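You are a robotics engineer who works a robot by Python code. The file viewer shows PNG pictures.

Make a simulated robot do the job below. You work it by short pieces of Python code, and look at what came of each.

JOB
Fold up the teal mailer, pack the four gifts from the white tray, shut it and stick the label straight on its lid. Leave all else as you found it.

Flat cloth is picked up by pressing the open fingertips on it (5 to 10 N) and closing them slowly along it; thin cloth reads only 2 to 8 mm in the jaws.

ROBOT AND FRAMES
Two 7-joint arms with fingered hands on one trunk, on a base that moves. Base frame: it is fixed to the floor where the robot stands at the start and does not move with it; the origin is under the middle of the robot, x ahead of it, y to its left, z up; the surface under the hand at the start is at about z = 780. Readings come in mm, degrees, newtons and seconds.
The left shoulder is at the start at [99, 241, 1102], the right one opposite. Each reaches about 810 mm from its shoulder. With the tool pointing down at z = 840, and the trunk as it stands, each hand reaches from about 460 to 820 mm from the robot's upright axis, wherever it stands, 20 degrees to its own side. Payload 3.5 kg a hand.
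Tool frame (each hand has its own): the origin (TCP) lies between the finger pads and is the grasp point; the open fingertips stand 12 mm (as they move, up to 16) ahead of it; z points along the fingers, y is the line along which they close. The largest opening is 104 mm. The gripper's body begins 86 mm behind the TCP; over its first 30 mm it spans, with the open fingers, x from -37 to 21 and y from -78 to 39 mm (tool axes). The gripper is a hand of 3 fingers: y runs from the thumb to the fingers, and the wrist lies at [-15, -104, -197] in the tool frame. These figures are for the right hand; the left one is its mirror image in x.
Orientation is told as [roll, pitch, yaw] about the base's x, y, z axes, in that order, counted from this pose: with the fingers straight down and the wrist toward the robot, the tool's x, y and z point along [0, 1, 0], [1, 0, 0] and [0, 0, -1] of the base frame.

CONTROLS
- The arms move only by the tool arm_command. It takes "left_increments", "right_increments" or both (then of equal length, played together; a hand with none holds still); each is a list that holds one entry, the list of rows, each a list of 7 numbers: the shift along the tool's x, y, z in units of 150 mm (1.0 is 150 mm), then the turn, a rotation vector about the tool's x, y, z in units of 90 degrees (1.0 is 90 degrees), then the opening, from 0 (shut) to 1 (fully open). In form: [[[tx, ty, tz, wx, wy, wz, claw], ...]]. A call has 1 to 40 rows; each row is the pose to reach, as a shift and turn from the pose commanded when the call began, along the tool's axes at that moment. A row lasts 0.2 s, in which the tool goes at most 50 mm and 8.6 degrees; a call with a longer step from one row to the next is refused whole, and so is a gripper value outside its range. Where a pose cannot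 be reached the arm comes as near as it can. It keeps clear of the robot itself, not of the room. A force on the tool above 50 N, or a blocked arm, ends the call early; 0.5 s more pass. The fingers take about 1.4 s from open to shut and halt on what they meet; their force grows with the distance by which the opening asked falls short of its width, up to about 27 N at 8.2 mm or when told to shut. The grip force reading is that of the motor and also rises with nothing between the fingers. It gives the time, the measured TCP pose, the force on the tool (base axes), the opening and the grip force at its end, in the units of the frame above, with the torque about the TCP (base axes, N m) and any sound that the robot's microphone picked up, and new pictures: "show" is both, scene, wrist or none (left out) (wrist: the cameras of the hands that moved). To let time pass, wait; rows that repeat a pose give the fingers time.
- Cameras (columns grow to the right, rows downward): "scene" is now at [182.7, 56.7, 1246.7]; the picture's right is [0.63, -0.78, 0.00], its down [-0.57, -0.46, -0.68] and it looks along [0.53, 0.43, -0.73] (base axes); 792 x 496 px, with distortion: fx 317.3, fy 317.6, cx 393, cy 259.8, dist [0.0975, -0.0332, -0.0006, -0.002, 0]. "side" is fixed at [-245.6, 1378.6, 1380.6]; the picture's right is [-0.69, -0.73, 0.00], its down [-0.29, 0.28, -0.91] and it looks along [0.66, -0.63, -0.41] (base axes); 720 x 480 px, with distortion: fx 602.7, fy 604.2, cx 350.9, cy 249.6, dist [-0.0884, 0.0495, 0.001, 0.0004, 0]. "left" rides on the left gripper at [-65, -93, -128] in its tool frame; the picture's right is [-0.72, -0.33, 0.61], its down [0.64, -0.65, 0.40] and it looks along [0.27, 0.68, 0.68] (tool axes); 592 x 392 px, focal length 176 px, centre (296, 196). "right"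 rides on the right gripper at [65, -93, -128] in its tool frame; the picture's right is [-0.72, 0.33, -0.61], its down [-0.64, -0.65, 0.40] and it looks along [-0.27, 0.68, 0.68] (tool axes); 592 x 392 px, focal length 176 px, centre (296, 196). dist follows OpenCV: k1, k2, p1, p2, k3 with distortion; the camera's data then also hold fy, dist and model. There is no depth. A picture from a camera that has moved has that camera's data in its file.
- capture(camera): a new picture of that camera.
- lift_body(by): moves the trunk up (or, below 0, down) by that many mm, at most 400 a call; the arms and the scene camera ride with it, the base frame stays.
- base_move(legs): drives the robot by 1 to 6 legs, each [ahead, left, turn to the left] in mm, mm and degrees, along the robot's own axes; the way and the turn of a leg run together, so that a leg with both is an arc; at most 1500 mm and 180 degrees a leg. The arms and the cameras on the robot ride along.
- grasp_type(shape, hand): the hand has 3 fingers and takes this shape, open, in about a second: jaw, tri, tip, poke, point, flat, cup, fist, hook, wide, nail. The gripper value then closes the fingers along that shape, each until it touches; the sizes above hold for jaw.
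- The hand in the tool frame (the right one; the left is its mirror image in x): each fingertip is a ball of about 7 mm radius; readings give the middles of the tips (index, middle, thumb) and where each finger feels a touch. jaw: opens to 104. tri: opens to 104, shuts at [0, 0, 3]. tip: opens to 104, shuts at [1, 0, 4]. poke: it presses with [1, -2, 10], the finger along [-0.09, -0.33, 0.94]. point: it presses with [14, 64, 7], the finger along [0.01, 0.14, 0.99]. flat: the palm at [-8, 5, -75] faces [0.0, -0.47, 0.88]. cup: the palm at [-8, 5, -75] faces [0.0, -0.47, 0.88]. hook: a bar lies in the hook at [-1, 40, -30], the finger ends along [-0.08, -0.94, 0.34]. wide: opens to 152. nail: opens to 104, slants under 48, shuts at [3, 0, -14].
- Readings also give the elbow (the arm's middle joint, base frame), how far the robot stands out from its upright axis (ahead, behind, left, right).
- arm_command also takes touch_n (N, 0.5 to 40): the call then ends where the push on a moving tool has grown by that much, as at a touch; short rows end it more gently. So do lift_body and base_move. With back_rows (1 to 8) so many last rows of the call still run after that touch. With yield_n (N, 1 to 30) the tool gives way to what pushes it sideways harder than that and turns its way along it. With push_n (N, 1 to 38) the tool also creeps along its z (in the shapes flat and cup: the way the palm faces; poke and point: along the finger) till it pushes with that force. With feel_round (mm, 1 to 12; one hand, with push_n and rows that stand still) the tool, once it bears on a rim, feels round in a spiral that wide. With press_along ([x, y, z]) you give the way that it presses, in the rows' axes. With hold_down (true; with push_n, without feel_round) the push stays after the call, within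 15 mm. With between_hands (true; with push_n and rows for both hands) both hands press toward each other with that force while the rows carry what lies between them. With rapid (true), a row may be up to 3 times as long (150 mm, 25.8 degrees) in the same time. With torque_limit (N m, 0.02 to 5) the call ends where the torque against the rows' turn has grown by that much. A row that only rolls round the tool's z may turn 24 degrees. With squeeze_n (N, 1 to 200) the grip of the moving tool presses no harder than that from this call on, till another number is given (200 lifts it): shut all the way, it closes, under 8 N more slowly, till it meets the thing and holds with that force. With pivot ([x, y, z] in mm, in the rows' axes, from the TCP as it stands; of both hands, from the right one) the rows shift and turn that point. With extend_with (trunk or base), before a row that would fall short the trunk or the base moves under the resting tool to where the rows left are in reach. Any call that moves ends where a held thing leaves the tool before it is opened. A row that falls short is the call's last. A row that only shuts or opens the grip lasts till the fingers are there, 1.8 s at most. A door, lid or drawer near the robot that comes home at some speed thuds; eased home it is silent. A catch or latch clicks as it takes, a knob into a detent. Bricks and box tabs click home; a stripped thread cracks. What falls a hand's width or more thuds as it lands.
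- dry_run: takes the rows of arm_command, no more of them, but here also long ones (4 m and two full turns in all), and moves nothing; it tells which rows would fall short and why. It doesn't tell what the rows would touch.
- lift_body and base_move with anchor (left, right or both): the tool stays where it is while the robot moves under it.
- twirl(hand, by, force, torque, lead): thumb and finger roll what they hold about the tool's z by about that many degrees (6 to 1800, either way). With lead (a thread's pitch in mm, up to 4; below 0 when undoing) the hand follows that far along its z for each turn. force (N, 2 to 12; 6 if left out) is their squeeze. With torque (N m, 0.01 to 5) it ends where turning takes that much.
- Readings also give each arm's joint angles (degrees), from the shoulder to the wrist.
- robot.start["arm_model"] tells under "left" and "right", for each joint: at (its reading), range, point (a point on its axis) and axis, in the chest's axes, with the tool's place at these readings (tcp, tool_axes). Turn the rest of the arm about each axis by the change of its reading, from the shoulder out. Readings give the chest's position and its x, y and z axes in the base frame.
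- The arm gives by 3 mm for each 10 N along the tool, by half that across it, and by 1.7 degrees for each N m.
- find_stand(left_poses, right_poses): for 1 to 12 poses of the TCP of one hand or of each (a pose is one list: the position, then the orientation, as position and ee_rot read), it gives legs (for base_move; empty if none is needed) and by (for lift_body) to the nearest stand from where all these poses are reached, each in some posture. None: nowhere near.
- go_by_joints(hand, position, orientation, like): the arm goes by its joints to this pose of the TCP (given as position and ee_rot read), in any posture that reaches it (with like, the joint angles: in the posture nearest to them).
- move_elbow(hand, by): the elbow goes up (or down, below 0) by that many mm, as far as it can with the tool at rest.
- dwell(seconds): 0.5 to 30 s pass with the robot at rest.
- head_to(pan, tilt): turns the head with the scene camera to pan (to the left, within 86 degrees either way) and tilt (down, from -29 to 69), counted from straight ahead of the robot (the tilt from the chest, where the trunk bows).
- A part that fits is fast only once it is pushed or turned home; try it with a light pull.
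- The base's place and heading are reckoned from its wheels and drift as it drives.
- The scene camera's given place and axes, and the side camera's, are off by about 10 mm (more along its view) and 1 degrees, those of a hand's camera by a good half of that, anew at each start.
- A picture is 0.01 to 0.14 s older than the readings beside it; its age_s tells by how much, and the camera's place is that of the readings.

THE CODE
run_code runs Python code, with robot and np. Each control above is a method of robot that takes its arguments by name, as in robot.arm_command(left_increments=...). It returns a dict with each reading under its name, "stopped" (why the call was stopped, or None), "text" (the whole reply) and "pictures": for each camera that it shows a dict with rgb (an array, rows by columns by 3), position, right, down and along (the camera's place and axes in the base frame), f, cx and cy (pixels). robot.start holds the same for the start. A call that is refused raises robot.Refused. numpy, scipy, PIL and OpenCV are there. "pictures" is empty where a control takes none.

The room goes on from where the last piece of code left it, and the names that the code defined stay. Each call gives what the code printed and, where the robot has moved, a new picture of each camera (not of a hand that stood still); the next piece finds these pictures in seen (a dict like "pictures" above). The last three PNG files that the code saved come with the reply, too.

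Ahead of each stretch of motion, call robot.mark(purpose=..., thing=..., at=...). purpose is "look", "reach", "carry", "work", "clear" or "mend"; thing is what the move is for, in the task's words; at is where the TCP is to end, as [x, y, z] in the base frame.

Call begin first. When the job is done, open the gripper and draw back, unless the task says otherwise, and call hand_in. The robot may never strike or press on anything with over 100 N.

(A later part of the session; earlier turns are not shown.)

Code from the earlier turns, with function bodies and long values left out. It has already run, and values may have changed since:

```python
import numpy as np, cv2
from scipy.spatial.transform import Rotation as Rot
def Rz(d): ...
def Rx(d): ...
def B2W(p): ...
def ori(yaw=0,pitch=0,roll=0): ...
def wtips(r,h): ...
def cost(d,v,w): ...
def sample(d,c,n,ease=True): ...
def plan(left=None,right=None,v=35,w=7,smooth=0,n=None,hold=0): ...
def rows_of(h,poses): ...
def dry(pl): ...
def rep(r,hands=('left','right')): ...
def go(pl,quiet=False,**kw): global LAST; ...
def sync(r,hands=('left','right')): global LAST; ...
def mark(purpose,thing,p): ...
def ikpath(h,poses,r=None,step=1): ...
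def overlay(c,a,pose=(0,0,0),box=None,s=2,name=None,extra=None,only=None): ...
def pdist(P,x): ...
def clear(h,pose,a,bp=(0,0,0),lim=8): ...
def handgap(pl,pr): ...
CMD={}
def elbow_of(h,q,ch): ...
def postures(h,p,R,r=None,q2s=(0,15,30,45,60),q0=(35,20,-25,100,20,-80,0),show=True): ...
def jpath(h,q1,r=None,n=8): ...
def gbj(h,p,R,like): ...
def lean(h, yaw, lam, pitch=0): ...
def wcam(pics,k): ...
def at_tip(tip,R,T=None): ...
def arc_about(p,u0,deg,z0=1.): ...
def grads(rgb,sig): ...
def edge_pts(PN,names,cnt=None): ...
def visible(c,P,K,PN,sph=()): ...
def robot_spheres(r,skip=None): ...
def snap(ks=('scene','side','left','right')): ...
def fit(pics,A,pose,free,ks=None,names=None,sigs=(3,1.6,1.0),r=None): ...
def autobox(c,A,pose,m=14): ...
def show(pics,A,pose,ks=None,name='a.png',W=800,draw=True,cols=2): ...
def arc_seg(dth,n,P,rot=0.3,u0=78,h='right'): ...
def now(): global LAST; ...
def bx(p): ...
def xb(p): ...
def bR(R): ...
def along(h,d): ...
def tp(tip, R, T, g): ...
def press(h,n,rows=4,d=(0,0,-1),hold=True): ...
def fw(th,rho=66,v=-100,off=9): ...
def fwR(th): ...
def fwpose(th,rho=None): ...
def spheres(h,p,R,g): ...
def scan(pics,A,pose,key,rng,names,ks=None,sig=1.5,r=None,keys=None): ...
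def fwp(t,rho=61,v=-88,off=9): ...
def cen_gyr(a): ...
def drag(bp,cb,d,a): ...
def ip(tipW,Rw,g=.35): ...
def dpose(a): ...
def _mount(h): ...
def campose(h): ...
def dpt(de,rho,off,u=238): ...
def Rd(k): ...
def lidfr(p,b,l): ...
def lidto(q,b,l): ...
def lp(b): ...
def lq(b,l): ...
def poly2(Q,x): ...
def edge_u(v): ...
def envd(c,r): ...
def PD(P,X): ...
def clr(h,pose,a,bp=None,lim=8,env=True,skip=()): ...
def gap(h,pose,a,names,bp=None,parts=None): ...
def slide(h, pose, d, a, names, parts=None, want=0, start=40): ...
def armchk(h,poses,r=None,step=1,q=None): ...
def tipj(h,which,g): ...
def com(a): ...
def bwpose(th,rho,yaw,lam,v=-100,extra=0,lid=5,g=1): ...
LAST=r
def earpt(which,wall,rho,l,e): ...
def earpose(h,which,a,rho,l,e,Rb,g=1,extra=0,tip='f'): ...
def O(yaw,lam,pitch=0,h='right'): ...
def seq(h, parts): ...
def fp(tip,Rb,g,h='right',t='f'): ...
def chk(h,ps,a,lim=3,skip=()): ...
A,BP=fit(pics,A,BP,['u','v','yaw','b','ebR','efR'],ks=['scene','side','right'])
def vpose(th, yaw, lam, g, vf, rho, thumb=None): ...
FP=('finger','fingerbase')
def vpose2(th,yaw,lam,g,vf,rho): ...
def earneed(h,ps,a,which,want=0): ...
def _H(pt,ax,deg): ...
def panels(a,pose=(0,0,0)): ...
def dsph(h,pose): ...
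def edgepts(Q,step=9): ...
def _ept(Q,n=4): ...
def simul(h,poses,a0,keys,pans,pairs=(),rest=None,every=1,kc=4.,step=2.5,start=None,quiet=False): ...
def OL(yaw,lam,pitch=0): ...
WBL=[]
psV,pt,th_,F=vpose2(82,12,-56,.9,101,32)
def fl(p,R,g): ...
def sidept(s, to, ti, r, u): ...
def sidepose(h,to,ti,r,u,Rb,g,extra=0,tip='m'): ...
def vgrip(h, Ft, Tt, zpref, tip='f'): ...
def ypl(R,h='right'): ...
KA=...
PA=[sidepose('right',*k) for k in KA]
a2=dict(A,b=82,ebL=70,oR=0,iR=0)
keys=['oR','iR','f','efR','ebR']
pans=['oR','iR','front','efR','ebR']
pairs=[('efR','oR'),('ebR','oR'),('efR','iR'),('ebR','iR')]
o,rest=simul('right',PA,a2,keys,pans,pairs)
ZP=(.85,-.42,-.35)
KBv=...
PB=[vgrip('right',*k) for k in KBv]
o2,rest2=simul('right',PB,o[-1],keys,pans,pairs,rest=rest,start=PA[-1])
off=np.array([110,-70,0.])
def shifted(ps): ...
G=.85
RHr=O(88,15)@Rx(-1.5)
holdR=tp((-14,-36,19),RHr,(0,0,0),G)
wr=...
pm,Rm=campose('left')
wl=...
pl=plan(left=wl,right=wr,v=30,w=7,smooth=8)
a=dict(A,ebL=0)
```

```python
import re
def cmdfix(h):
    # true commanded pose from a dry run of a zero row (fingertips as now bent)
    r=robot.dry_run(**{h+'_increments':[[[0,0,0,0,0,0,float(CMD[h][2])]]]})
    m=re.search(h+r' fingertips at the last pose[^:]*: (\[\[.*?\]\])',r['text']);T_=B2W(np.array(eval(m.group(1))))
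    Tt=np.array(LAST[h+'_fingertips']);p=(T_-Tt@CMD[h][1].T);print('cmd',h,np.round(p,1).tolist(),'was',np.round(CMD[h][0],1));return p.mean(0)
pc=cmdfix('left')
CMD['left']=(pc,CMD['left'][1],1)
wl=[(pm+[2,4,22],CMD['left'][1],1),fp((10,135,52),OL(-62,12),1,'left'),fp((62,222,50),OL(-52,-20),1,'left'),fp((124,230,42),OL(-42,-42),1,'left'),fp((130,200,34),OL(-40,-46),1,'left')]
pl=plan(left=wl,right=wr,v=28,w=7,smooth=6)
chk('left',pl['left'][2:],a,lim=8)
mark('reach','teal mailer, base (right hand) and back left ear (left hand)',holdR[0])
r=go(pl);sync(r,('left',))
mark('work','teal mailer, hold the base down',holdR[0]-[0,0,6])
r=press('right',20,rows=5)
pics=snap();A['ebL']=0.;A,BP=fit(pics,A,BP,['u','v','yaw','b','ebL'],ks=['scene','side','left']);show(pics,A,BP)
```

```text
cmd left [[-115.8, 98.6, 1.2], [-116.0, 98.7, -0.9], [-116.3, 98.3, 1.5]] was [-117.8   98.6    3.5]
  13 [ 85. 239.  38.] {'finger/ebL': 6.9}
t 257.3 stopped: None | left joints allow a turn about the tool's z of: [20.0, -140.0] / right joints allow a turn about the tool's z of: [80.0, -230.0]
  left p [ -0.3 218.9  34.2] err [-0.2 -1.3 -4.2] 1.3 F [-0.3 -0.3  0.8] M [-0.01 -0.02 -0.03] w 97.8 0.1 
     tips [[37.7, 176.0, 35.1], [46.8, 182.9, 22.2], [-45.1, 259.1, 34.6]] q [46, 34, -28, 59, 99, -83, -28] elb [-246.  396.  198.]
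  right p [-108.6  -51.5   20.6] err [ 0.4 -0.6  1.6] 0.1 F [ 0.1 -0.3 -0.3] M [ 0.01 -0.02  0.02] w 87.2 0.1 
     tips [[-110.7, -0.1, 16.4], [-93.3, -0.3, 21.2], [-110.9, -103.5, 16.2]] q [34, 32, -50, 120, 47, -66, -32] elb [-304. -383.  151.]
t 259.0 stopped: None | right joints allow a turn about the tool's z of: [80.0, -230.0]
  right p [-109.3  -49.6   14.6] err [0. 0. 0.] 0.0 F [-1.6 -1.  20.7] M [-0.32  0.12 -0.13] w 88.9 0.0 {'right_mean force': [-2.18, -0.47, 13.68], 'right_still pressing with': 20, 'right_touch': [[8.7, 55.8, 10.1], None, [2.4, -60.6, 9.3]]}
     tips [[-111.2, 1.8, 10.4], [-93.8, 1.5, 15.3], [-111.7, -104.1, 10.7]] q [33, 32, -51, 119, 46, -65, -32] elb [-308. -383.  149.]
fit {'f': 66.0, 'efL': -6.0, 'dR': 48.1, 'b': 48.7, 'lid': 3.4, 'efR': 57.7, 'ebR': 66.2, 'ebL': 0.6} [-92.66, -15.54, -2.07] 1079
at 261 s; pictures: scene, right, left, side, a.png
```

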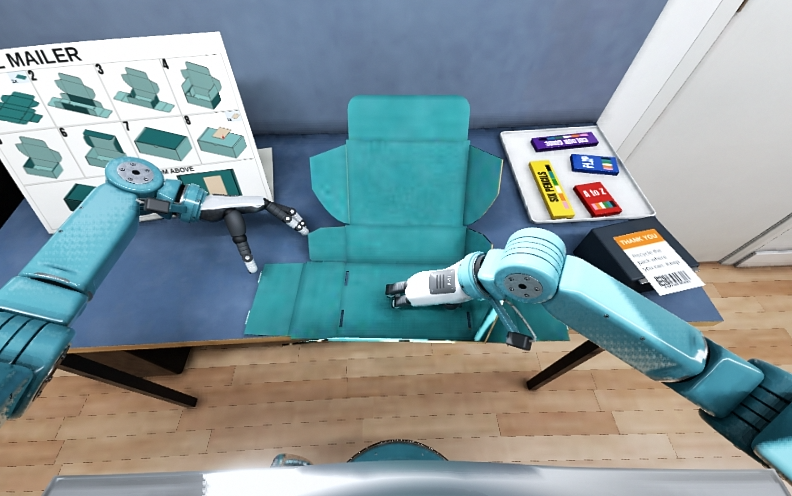

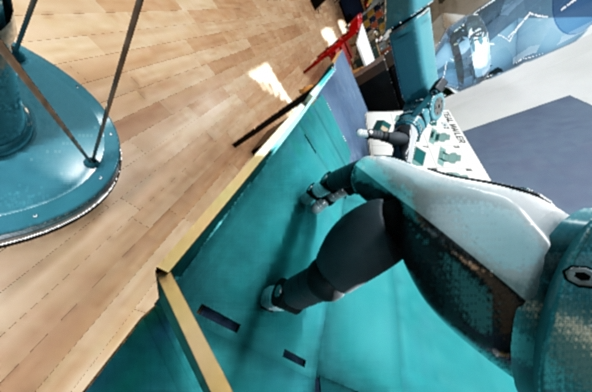

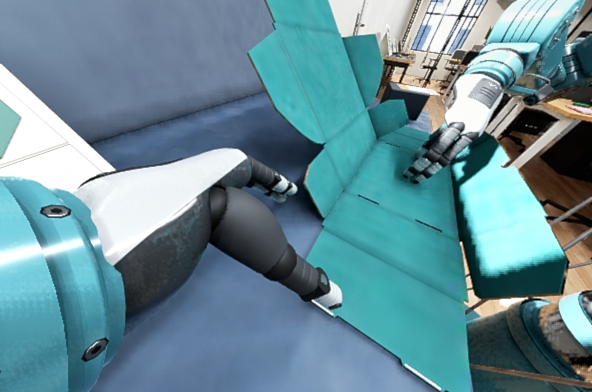

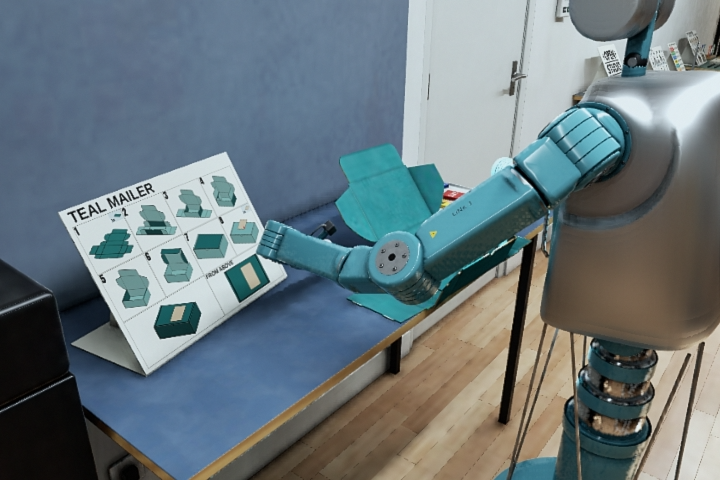

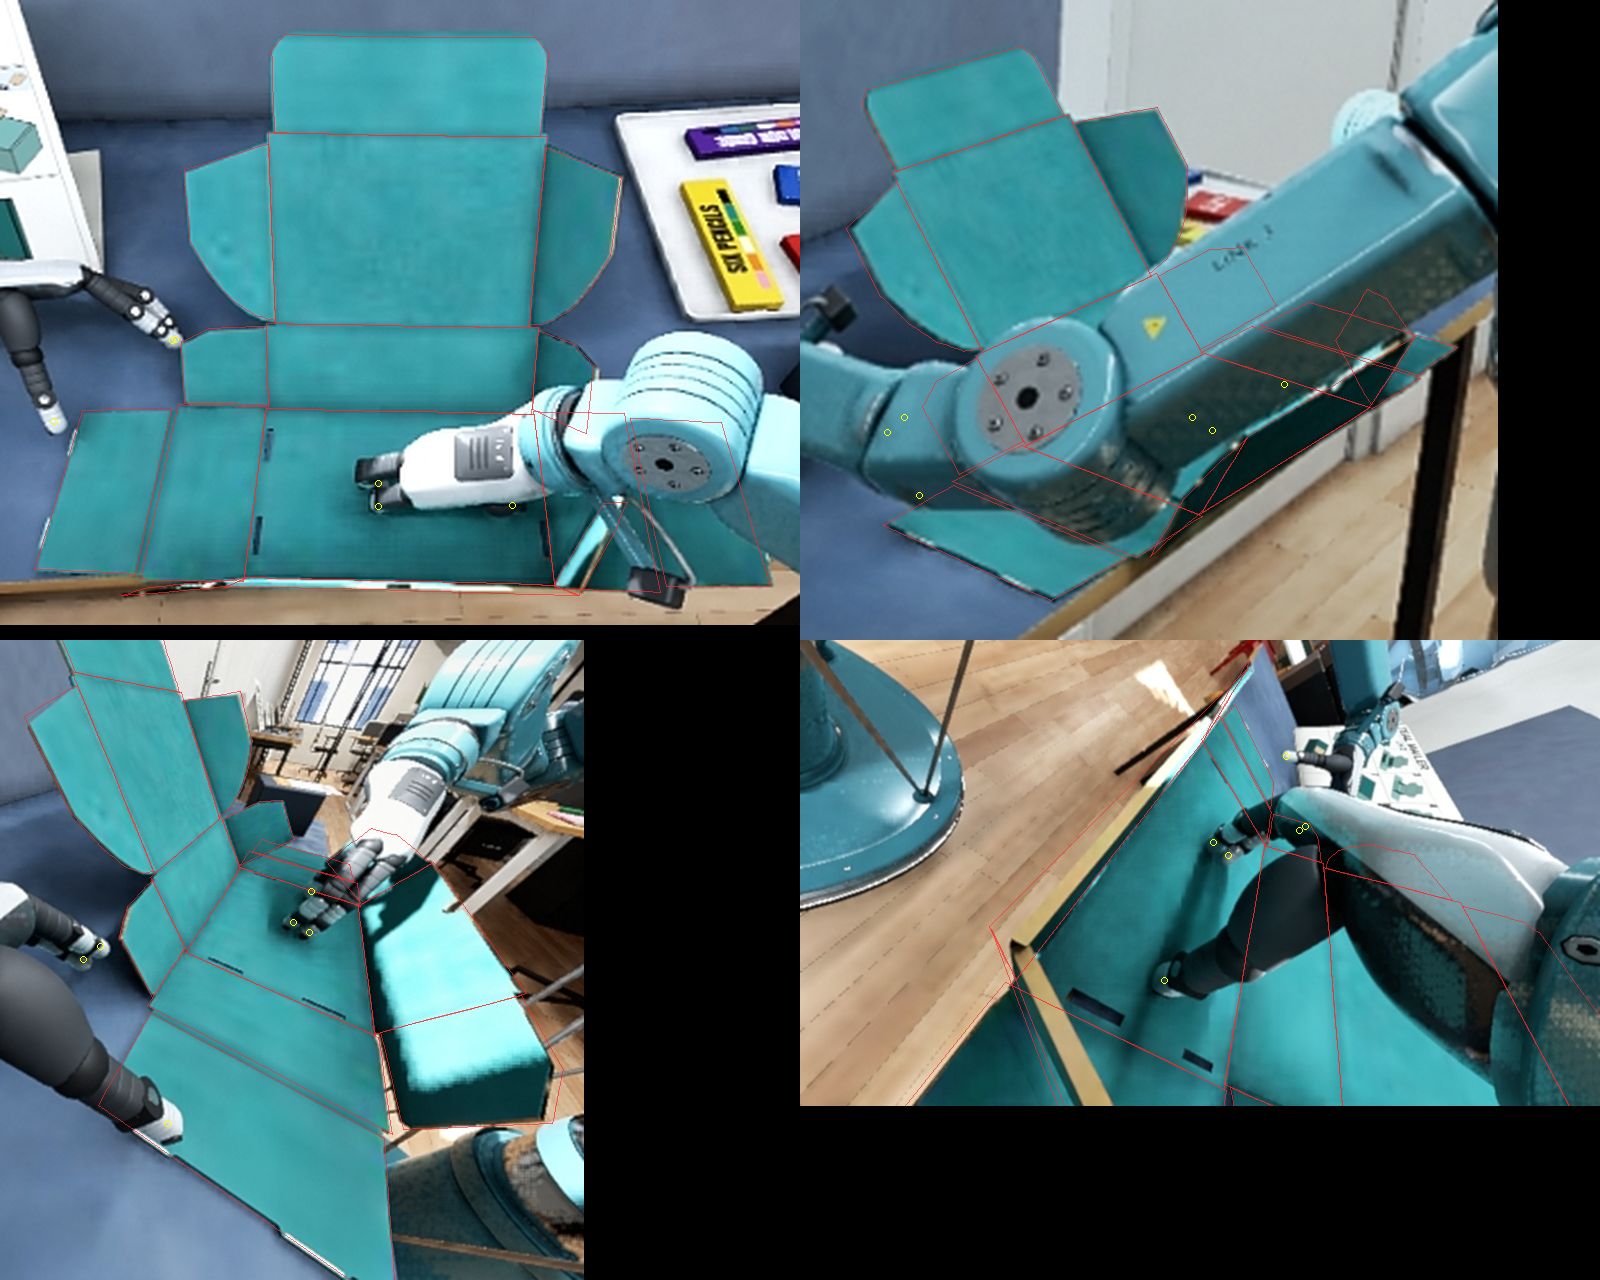

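```python
BP=[-93.2,-15.5,-2.05];A['ebL']=0.;A['dL']=0.
KBL=[(0,49,42,54,OL(-40,-46),4),(20,53,35,53,OL(-36,-45),0),(45,54,27,52,OL(-30,-44),0),(70,52,21,52,OL(-24,-44),0),(95,49,18,52,OL(-18,-44,3),0),(118,47,17,52,OL(-14,-44,5),0),(137,45.5,17,52,OL(-12,-44,6),0)]
WBL=[earpose('left','ebL',dict(A,b=b),rho,l,e,Rb,g=1,extra=ex)[0] for e,b,rho,l,Rb,ex in KBL]
WBL[0]=(WBL[0][0]+[0,0,3],)+WBL[0][1:]
entry=fl((122,152,36),OL(-28,-56,0),1)
ret=[WBL[5],WBL[4],earpose('left','ebL',dict(A,b=47),24,50,68,OL(-24,-48),g=1,extra=5)[0],fp((85,166,48),OL(-27,-52),1,'left'),entry]
ps=seq('left',[(WBL,13,5,3,1),(ret,18,6,3,0)])
o,rest=simul('left',ps,A,['b','lid','ebL','dL'],['back','lid','ebL','dL'],every=2,start=CMD['left'])
chk('left',ps,A,lim=5,skip=('back','lid','ebL','dL'))
d=dry({'left':ps})
```

```text
0 [ 82. 231.  32.] 1.0 {'b': 49, 'lid': 3, 'ebL': 0, 'dL': 0} {}
2 [ 74. 209.  27.] 1.0 {'b': 49, 'lid': 3, 'ebL': 0, 'dL': 0} {}
4 [ 50. 206.  34.] 1.0 {'b': 52, 'lid': 3, 'ebL': 18, 'dL': 0} {'finger/ebL': 0.5}
6 [ 28. 197.  40.] 1.0 {'b': 52, 'lid': 3, 'ebL': 39, 'dL': 0} {'finger/ebL': 0.8}
8 [ 10. 182.  46.] 1.0 {'b': 51, 'lid': 3, 'ebL': 60, 'dL': 0} {'finger/ebL': 1.0}
10 [ -3. 160.  50.] 1.0 {'b': 49, 'lid': 3, 'ebL': 81, 'dL': 0} {'finger/ebL': 1.2}
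12 [ -8. 136.  50.] 1.0 {'b': 48, 'lid': 3, 'ebL': 101, 'dL': 0} {'finger/ebL': 1.3}
14 [ -6. 112.  46.] 1.0 {'b': 46, 'lid': 3, 'ebL': 121, 'dL': 0} {'finger/ebL': 1.5}
16 [ 0. 96. 41.] 1.0 {'b': 44, 'lid': 3, 'ebL': 136, 'dL': 0} {'finger/ebL': 1.9}
18 [ -3. 104.  43.] 1.0 {'b': 45, 'lid': 3, 'ebL': 129, 'dL': 0} {'finger/ebL': 1.5}
20 [ -8. 137.  50.] 1.0 {'b': 48, 'lid': 3, 'ebL': 100, 'dL': 0} {'finger/ebL': 0.7}
22 [  5. 169.  50.] 1.0 {'b': 49, 'lid': 3, 'ebL': 73, 'dL': 0} {}
24 [ 29. 192.  52.] 1.0 {'b': 49, 'lid': 3, 'ebL': 73, 'dL': 0} {}
26 [ 62. 180.  48.] 1.0 {'b': 49, 'lid': 3, 'ebL': 73, 'dL': 0} {}
27 [ 68. 177.  47.] 1.0 {'b': 49, 'lid': 3, 'ebL': 73, 'dL': 0} {}
DRY 28 rows: every row is in reach
left fingertips at the last pose, as now bent (base frame): [[600.0, 508.0, 834.0], [605.0, 515.0, 819.0], [495.0, 560.0, 829.0]]
at 263 s; pictures: scene, side
```

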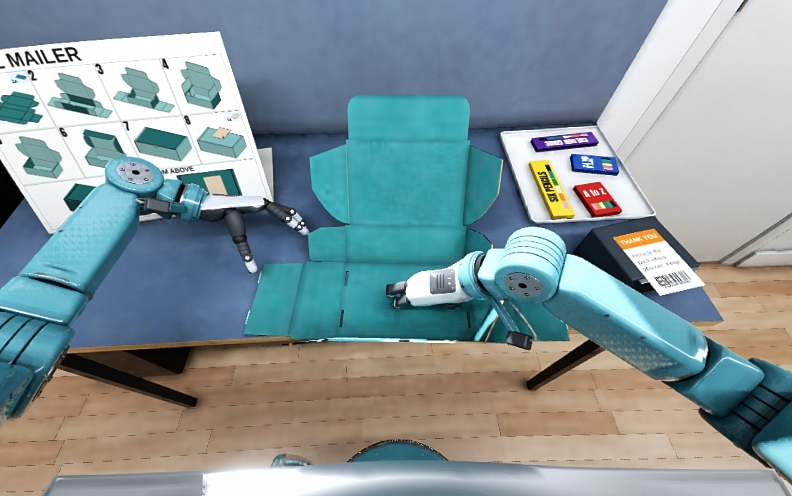

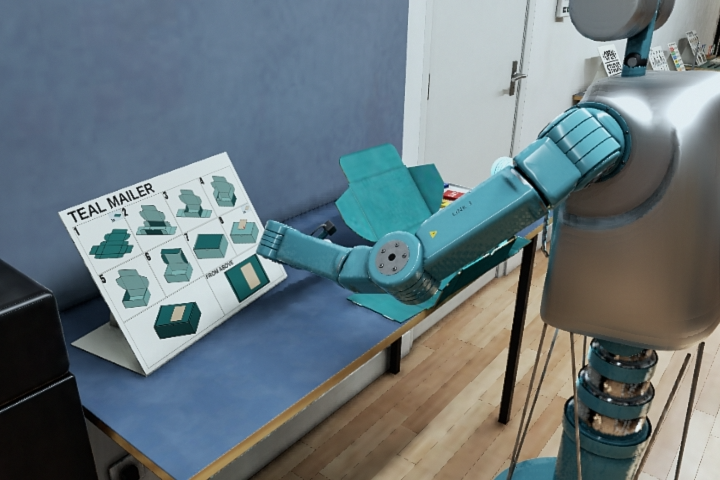

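```python
mark('work','teal mailer, fold the back left ear in',WBL[-1][0])
r=go({'left':ps});rep(r,('right',))
pics=snap();A['b']=scan(pics,A,BP,'b',np.arange(34,60,1.),['lid','tuck','back','dR','dL'])
A['ebL']=scan(pics,A,BP,'ebL',np.arange(40,100,2.),['ebL'])
A,BP=fit(pics,A,BP,['u','v','yaw','b','ebL'],ks=['scene','side','left']);show(pics,A,BP)
```

```text
t 269.9 stopped: None | left joints allow a turn about the tool's z of: [50.0, -150.0]
  left p [-17.7 162.4  49.5] err [0.9 3.2 2.1] 0.6 F [ 0.5 -0.4 -0.3] M [ 0.01 -0.03 -0.02] w 95.3 0.1 
     tips [[31.1, 129.4, 53.8], [35.7, 135.9, 39.6], [-70.3, 191.7, 48.4]] q [33, 35, -24, 78, 102, -68, -10] elb [-299.  405.  169.]
t 269.9 stopped: None | left joints allow a turn about the tool's z of: [50.0, -150.0]
  right p [-108.5  -48.4   14.6] err [0.8 1.1 0. ] 0.3 F [-0.9 -1.4 19.4] M [-0.47  0.1  -0.01] w 88.9 0.0 {'right_still pressing with': 20, 'right_touch': [[9.3, 56.6, 10.1], None, [4.4, -60.0, 9.8]]}
     tips [[-110.6, 2.9, 10.3], [-93.3, 2.7, 15.1], [-110.8, -101.0, 10.9]] q [33, 32, -51, 119, 46, -66, -32] elb [-305. -382.  149.]
scan b [(51.0, 253), (34.0, -4)]
scan ebL [(64.0, 48), (40.0, 24)]
fit {'f': 66.0, 'efL': -6.0, 'dR': 48.1, 'b': 51.0, 'lid': 3.4, 'efR': 57.7, 'ebR': 66.2, 'ebL': 64.1, 'dL': 0.0} [-93.62, -15.32, -2.12] 941
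at 271 s; pictures: scene, left, side, a.png
```

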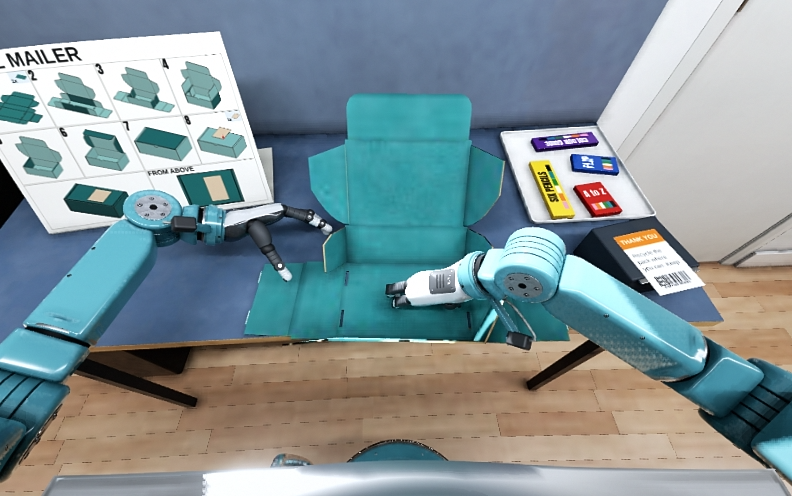

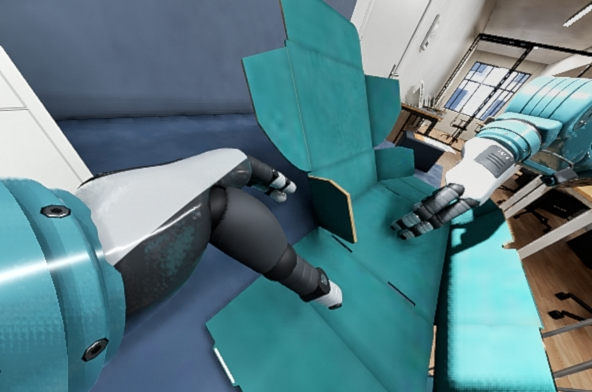

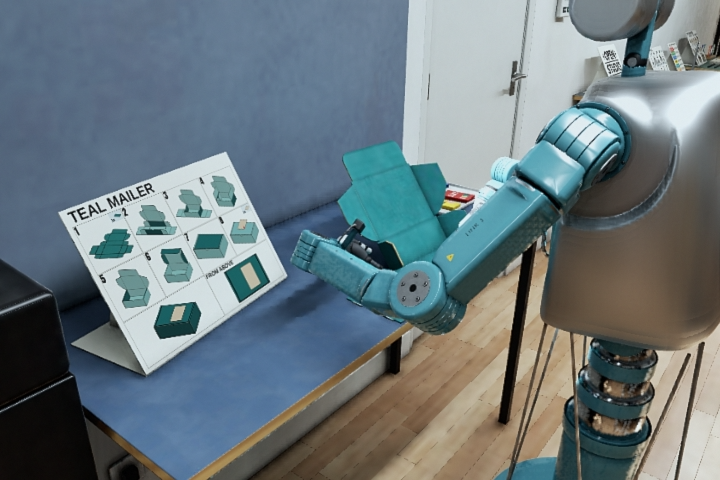

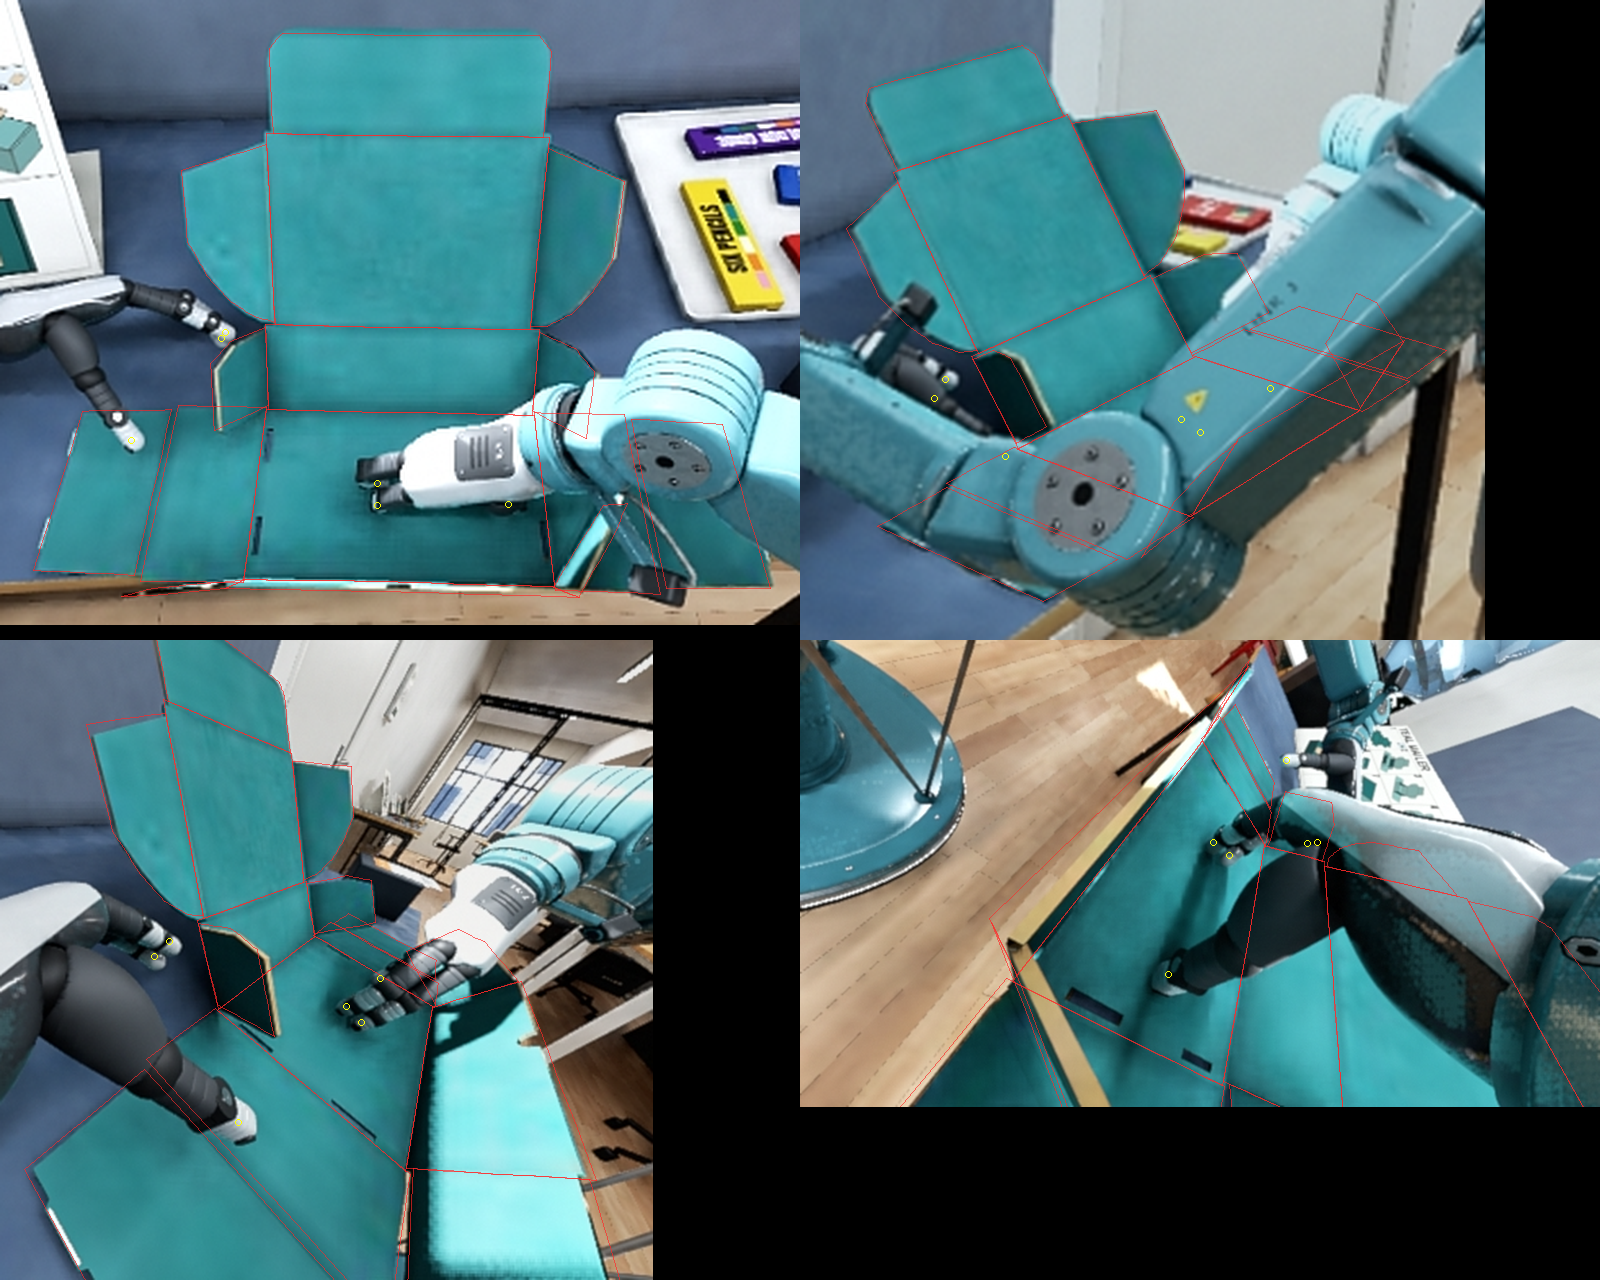

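```python
def fresh(h):
    p,R=campose(h);CMD[h]=(p,R,CMD[h][2]);return p
print(fresh('left'),cmdfix('left'))
psV,pt,th_,F=vpose2(81,12,-56,.9,101,33)
path=[fl((124,126,25),OL(-28,-58,0),1),fl((120,103,21),OL(-25,-58,0),1),fl((110,101,25),OL(-18,-58,4),1),fl((102,101,29),OL(-6,-57,9),1),fl((100,101,32),OL(5,-56,13),.95),(psV[0]+[0,0,4],psV[1],.9)]
ps=seq('left',[(path,11,5,2,0)])
o,rest=simul('left',ps,A,['b','lid','ebL','dL'],['back','lid','ebL','dL'],every=2,start=CMD['left'])
chk('left',ps,A,lim=4,skip=('back','lid','ebL','dL'))
mark('work','teal mailer, hold the back wall upright',psV[0])
r=go({'left':ps});rep(r,('right',))
pics=snap();A['b']=scan(pics,A,BP,'b',np.arange(66,95,1.),['lid','tuck','back','dR','dL'])
A,BP=fit(pics,A,BP,['u','v','yaw','b','lid'],ks=['scene','side','left']);show(pics,A,BP)
```

```text
cmd left [[-17.2, 159.9, 50.1], [-18.2, 160.0, 50.2], [-17.0, 160.2, 50.1]] was [-18.6 161.9  48.7]
[-18.58459681 161.90974248  48.65443026] [-17.45249613 160.00922413  50.14648993]
0 [ 69. 175.  46.] 1.0 {'b': 51, 'lid': 3, 'ebL': 64, 'dL': 0} {}
2 [ 70. 156.  38.] 1.0 {'b': 51, 'lid': 3, 'ebL': 64, 'dL': 0} {}
4 [ 67. 134.  34.] 1.0 {'b': 51, 'lid': 3, 'ebL': 64, 'dL': 0} {}
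6 [ 57. 120.  32.] 1.0 {'b': 58, 'lid': 3, 'ebL': 64, 'dL': 0} {'finger/back': 0.3, 'finger/ebL': 0.3}
8 [ 47. 111.  32.] 1.0 {'b': 68, 'lid': 3, 'ebL': 64, 'dL': 0} {'finger/back': 0.7, 'finger/ebL': 0.7}
10 [ 42. 102.  31.] 0.99 {'b': 76, 'lid': 3, 'ebL': 64, 'dL': 0} {'finger/back': 1.0, 'finger/ebL': 1.0}
12 [43. 92. 30.] 0.94 {'b': 81, 'lid': 3, 'ebL': 64, 'dL': 0} {'finger/back': 1.3, 'finger/ebL': 1.3}
14 [49. 87. 30.] 0.9 {'b': 81, 'lid': 3, 'ebL': 67, 'dL': 0} {'finger/back': 0.9, 'fingerbase/back': 0.1, 'finger/ebL': 0.9, 'fingerbase/ebL': 1.2}
t 277.4 stopped: None | left joints allow a turn about the tool's z of: [290.0, -20.0]
  left p [-40.   69.6  32.9] err [1.  0.  2.6] 0.4 F [ 0.8  1.9 -0.7] M [-0.12  0.02  0.02] w 93.2 0.0 {'left_touch': [[-12.0, 39.7, -35.0], None, None]}
     tips [[13.4, 72.8, 50.8], [13.2, 81.1, 36.3], [-90.5, 58.7, 16.5]] q [-2, 15, -16, 112, 41, -25, 25] elb [-458.  311.   92.]
t 277.4 stopped: None | left joints allow a turn about the tool's z of: [290.0, -20.0]
  right p [-108.4  -48.    14.6] err [0.9 1.6 0. ] 0.3 F [-2.4 -1.5 20.8] M [-0.39  0.1   0.01] w 89.4 0.0 {'right_still pressing with': 20, 'right_touch': [[10.0, 56.6, 9.9], None, [3.6, -59.8, 9.2]]}
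     tips [[-110.0, 2.2, 10.3], [-93.2, 3.2, 15.1], [-110.7, -100.5, 10.9]] q [33, 32, -51, 119, 46, -65, -32] elb [-305. -382.  149.]
scan b [(90.0, 219)]
fit {'f': 66.0, 'efL': -6.0, 'dR': 48.1, 'b': 89.5, 'lid': 2.3, 'efR': 57.7, 'ebR': 66.2, 'ebL': 64.1, 'dL': 0.0} [-94.62, -14.61, -1.84] 836
at 277 s; pictures: scene, left, side, a.png
```

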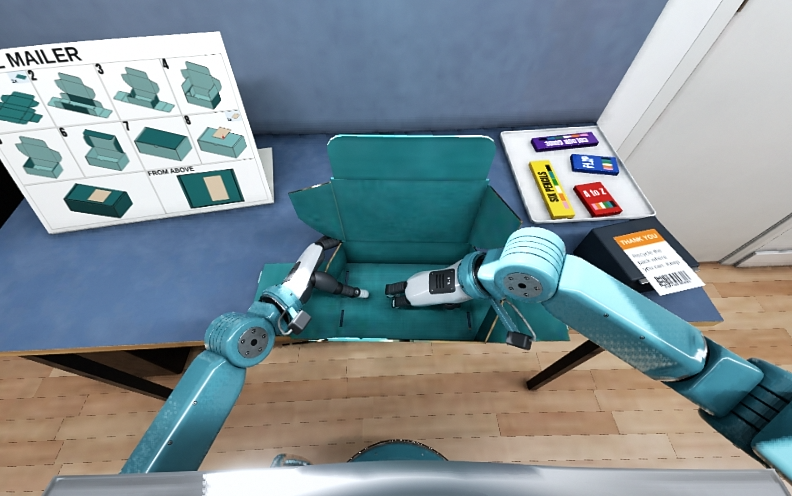

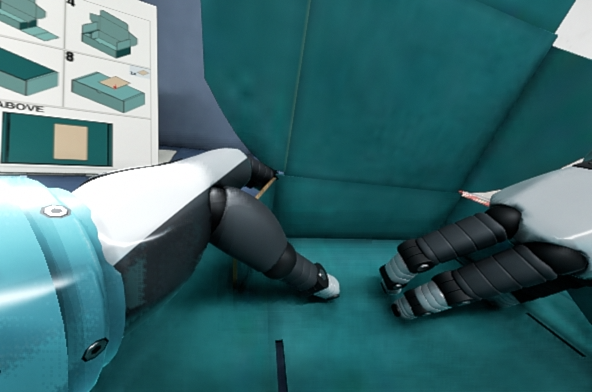

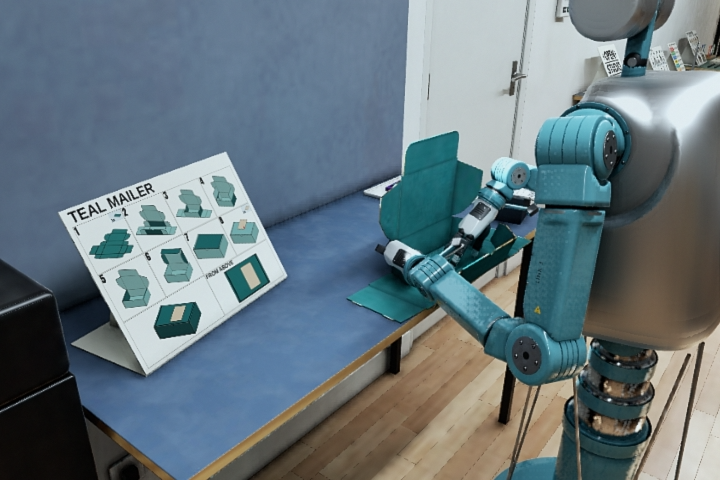

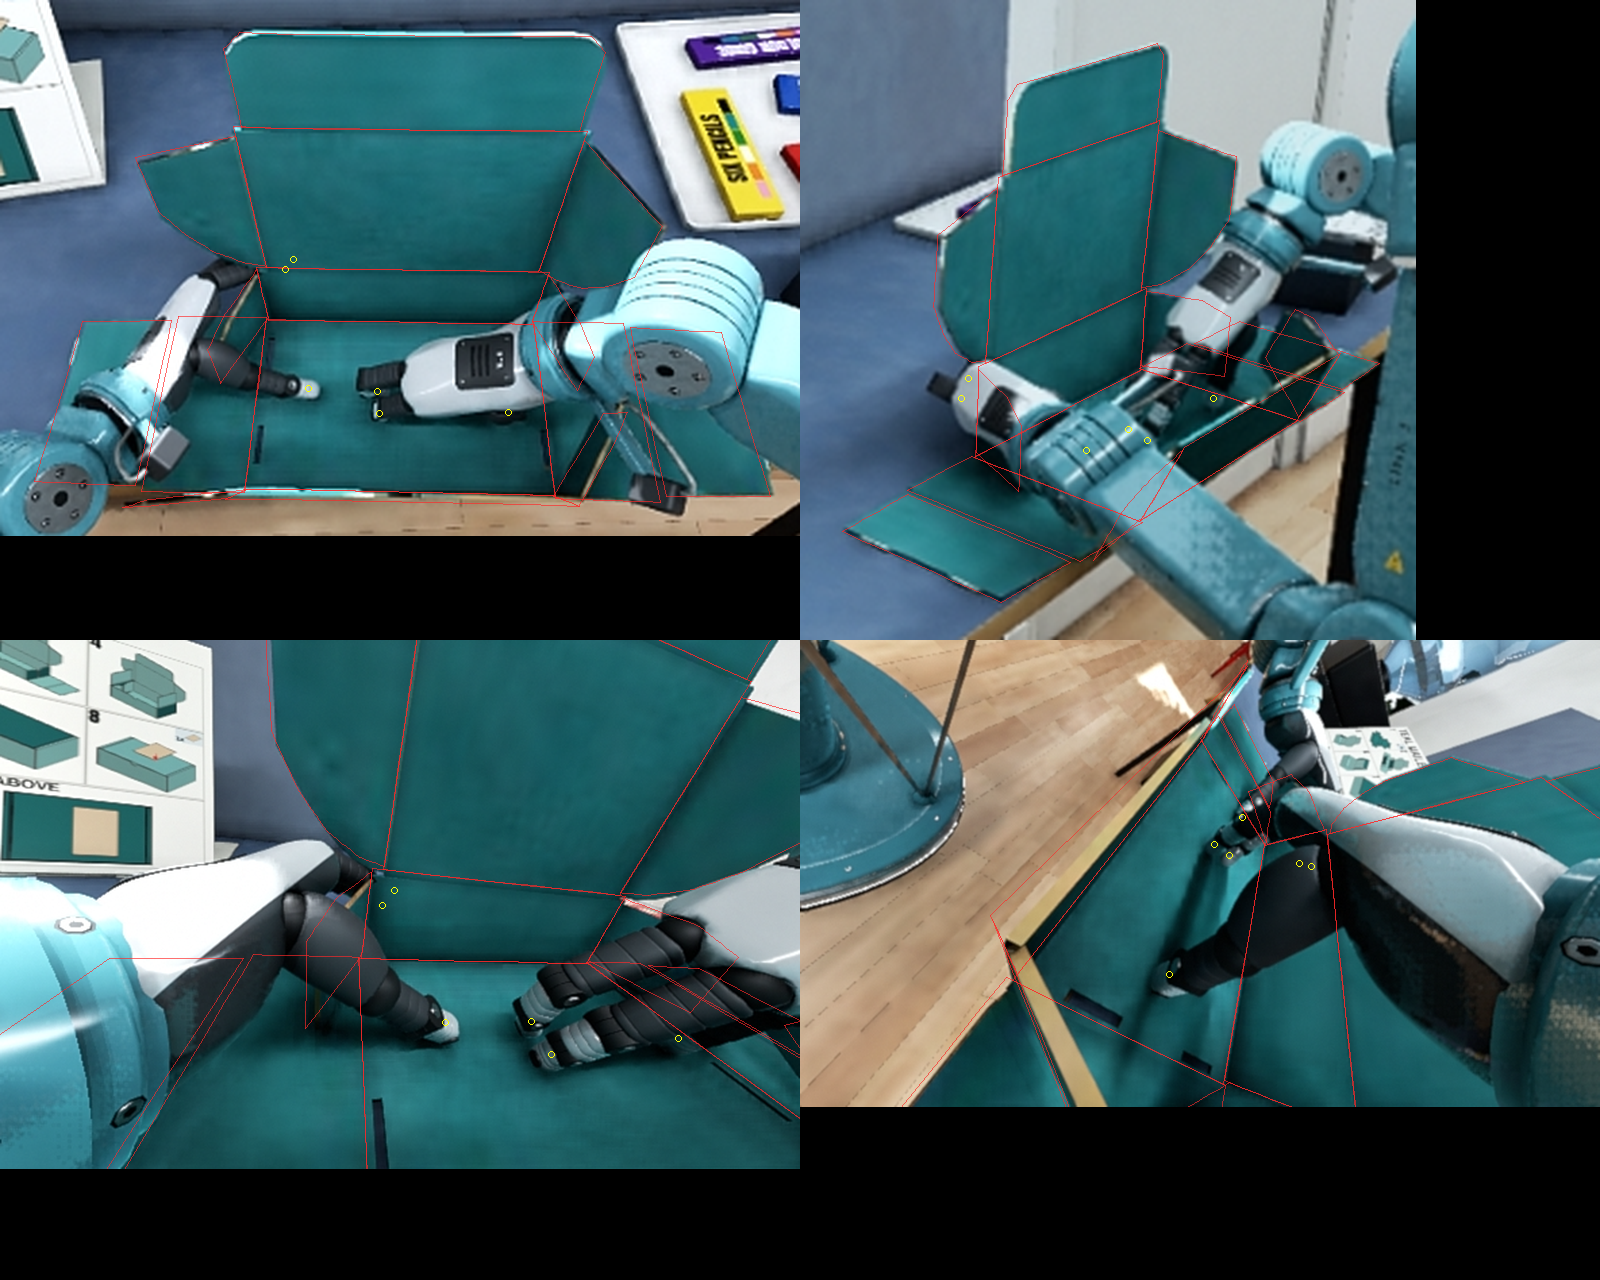

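```python
p,R,g=CMD['left']
mark('work','teal mailer, hold the base with the thumb and the back wall with the fingers',p+[7,0,-8])
rows=[(p+[du,0,dz],R,g) for du,dz in [(3,-1),(6,-2),(7,-3),(7,-3),(7,-3),(7,-3),(7,-3)]]
r=go({'left':rows},push_n=17,press_along=along('left',(0,0,-1)),hold_down=True);rep(r,('right',));print(r['left_fingertips'])
pics=snap();A['b']=scan(pics,A,BP,'b',np.arange(66,95,1.),['lid','tuck','back','dR','dL'])
A,BP=fit(pics,A,BP,['u','v','yaw','b','lid'],ks=['scene','side','left']);show(pics,A,BP)
print(xb(wtips(r,'left')))
```

```text
t 279.3 stopped: None | left joints allow a turn about the tool's z of: [290.0, -20.0]
  left p [-32.5  69.3  21.7] err [0. 0. 0.] 0.0 F [-2.   3.2 19.4] M [-0.39  1.21 -0.17] w 93.4 0.0 {'left_mean force': [-1.76, 3.55, 16.15], 'left_still pressing with': 17, 'left_touch': [[-12.2, 39.5, -35.4], None, [-1.6, -63.9, 9.3]]}
     tips [[19.7, 72.3, 38.0], [20.9, 80.4, 23.6], [-86.3, 53.8, 11.3]] q [0, 16, -18, 108, 44, -24, 25] elb [-446.  315.   92.]
t 279.3 stopped: None | left joints allow a turn about the tool's z of: [290.0, -20.0]
  right p [-108.5  -48.5   14.5] err [ 0.8  1.  -0.1] 0.4 F [ 0.1 -3.2 21.3] M [-0.38  0.12  0.  ] w 88.2 0.1 {'right_mean force': [-0.24, -2.59, 20.44], 'right_still pressing with': 20, 'right_touch': [[10.1, 56.6, 10.0], None, [3.0, -60.5, 9.3]]}
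     tips [[-109.8, 2.9, 9.7], [-93.1, 2.6, 14.8], [-111.0, -101.1, 11.0]] q [33, 32, -51, 119, 46, -66, -32] elb [-305. -382.  149.]
[[-5.7, 54.4, 3.4], [10.7, 53.3, 4.8], [-6.4, -56.5, 3.1]]
scan b [(82.0, 255)]
fit {'f': 66.0, 'efL': -6.0, 'dR': 48.1, 'b': 81.8, 'lid': 3.4, 'efR': 57.7, 'ebR': 66.2, 'ebL': 64.1, 'dL': 0.0} [-93.75, -15.4, -1.84] 906
[[110.60311788  91.28052852  37.97465375]
 [111.50246849  99.38766532  23.63605195]
 [  5.20272438  69.39158629  11.30967186]]
at 279 s; pictures: scene, left, side, a.png
```

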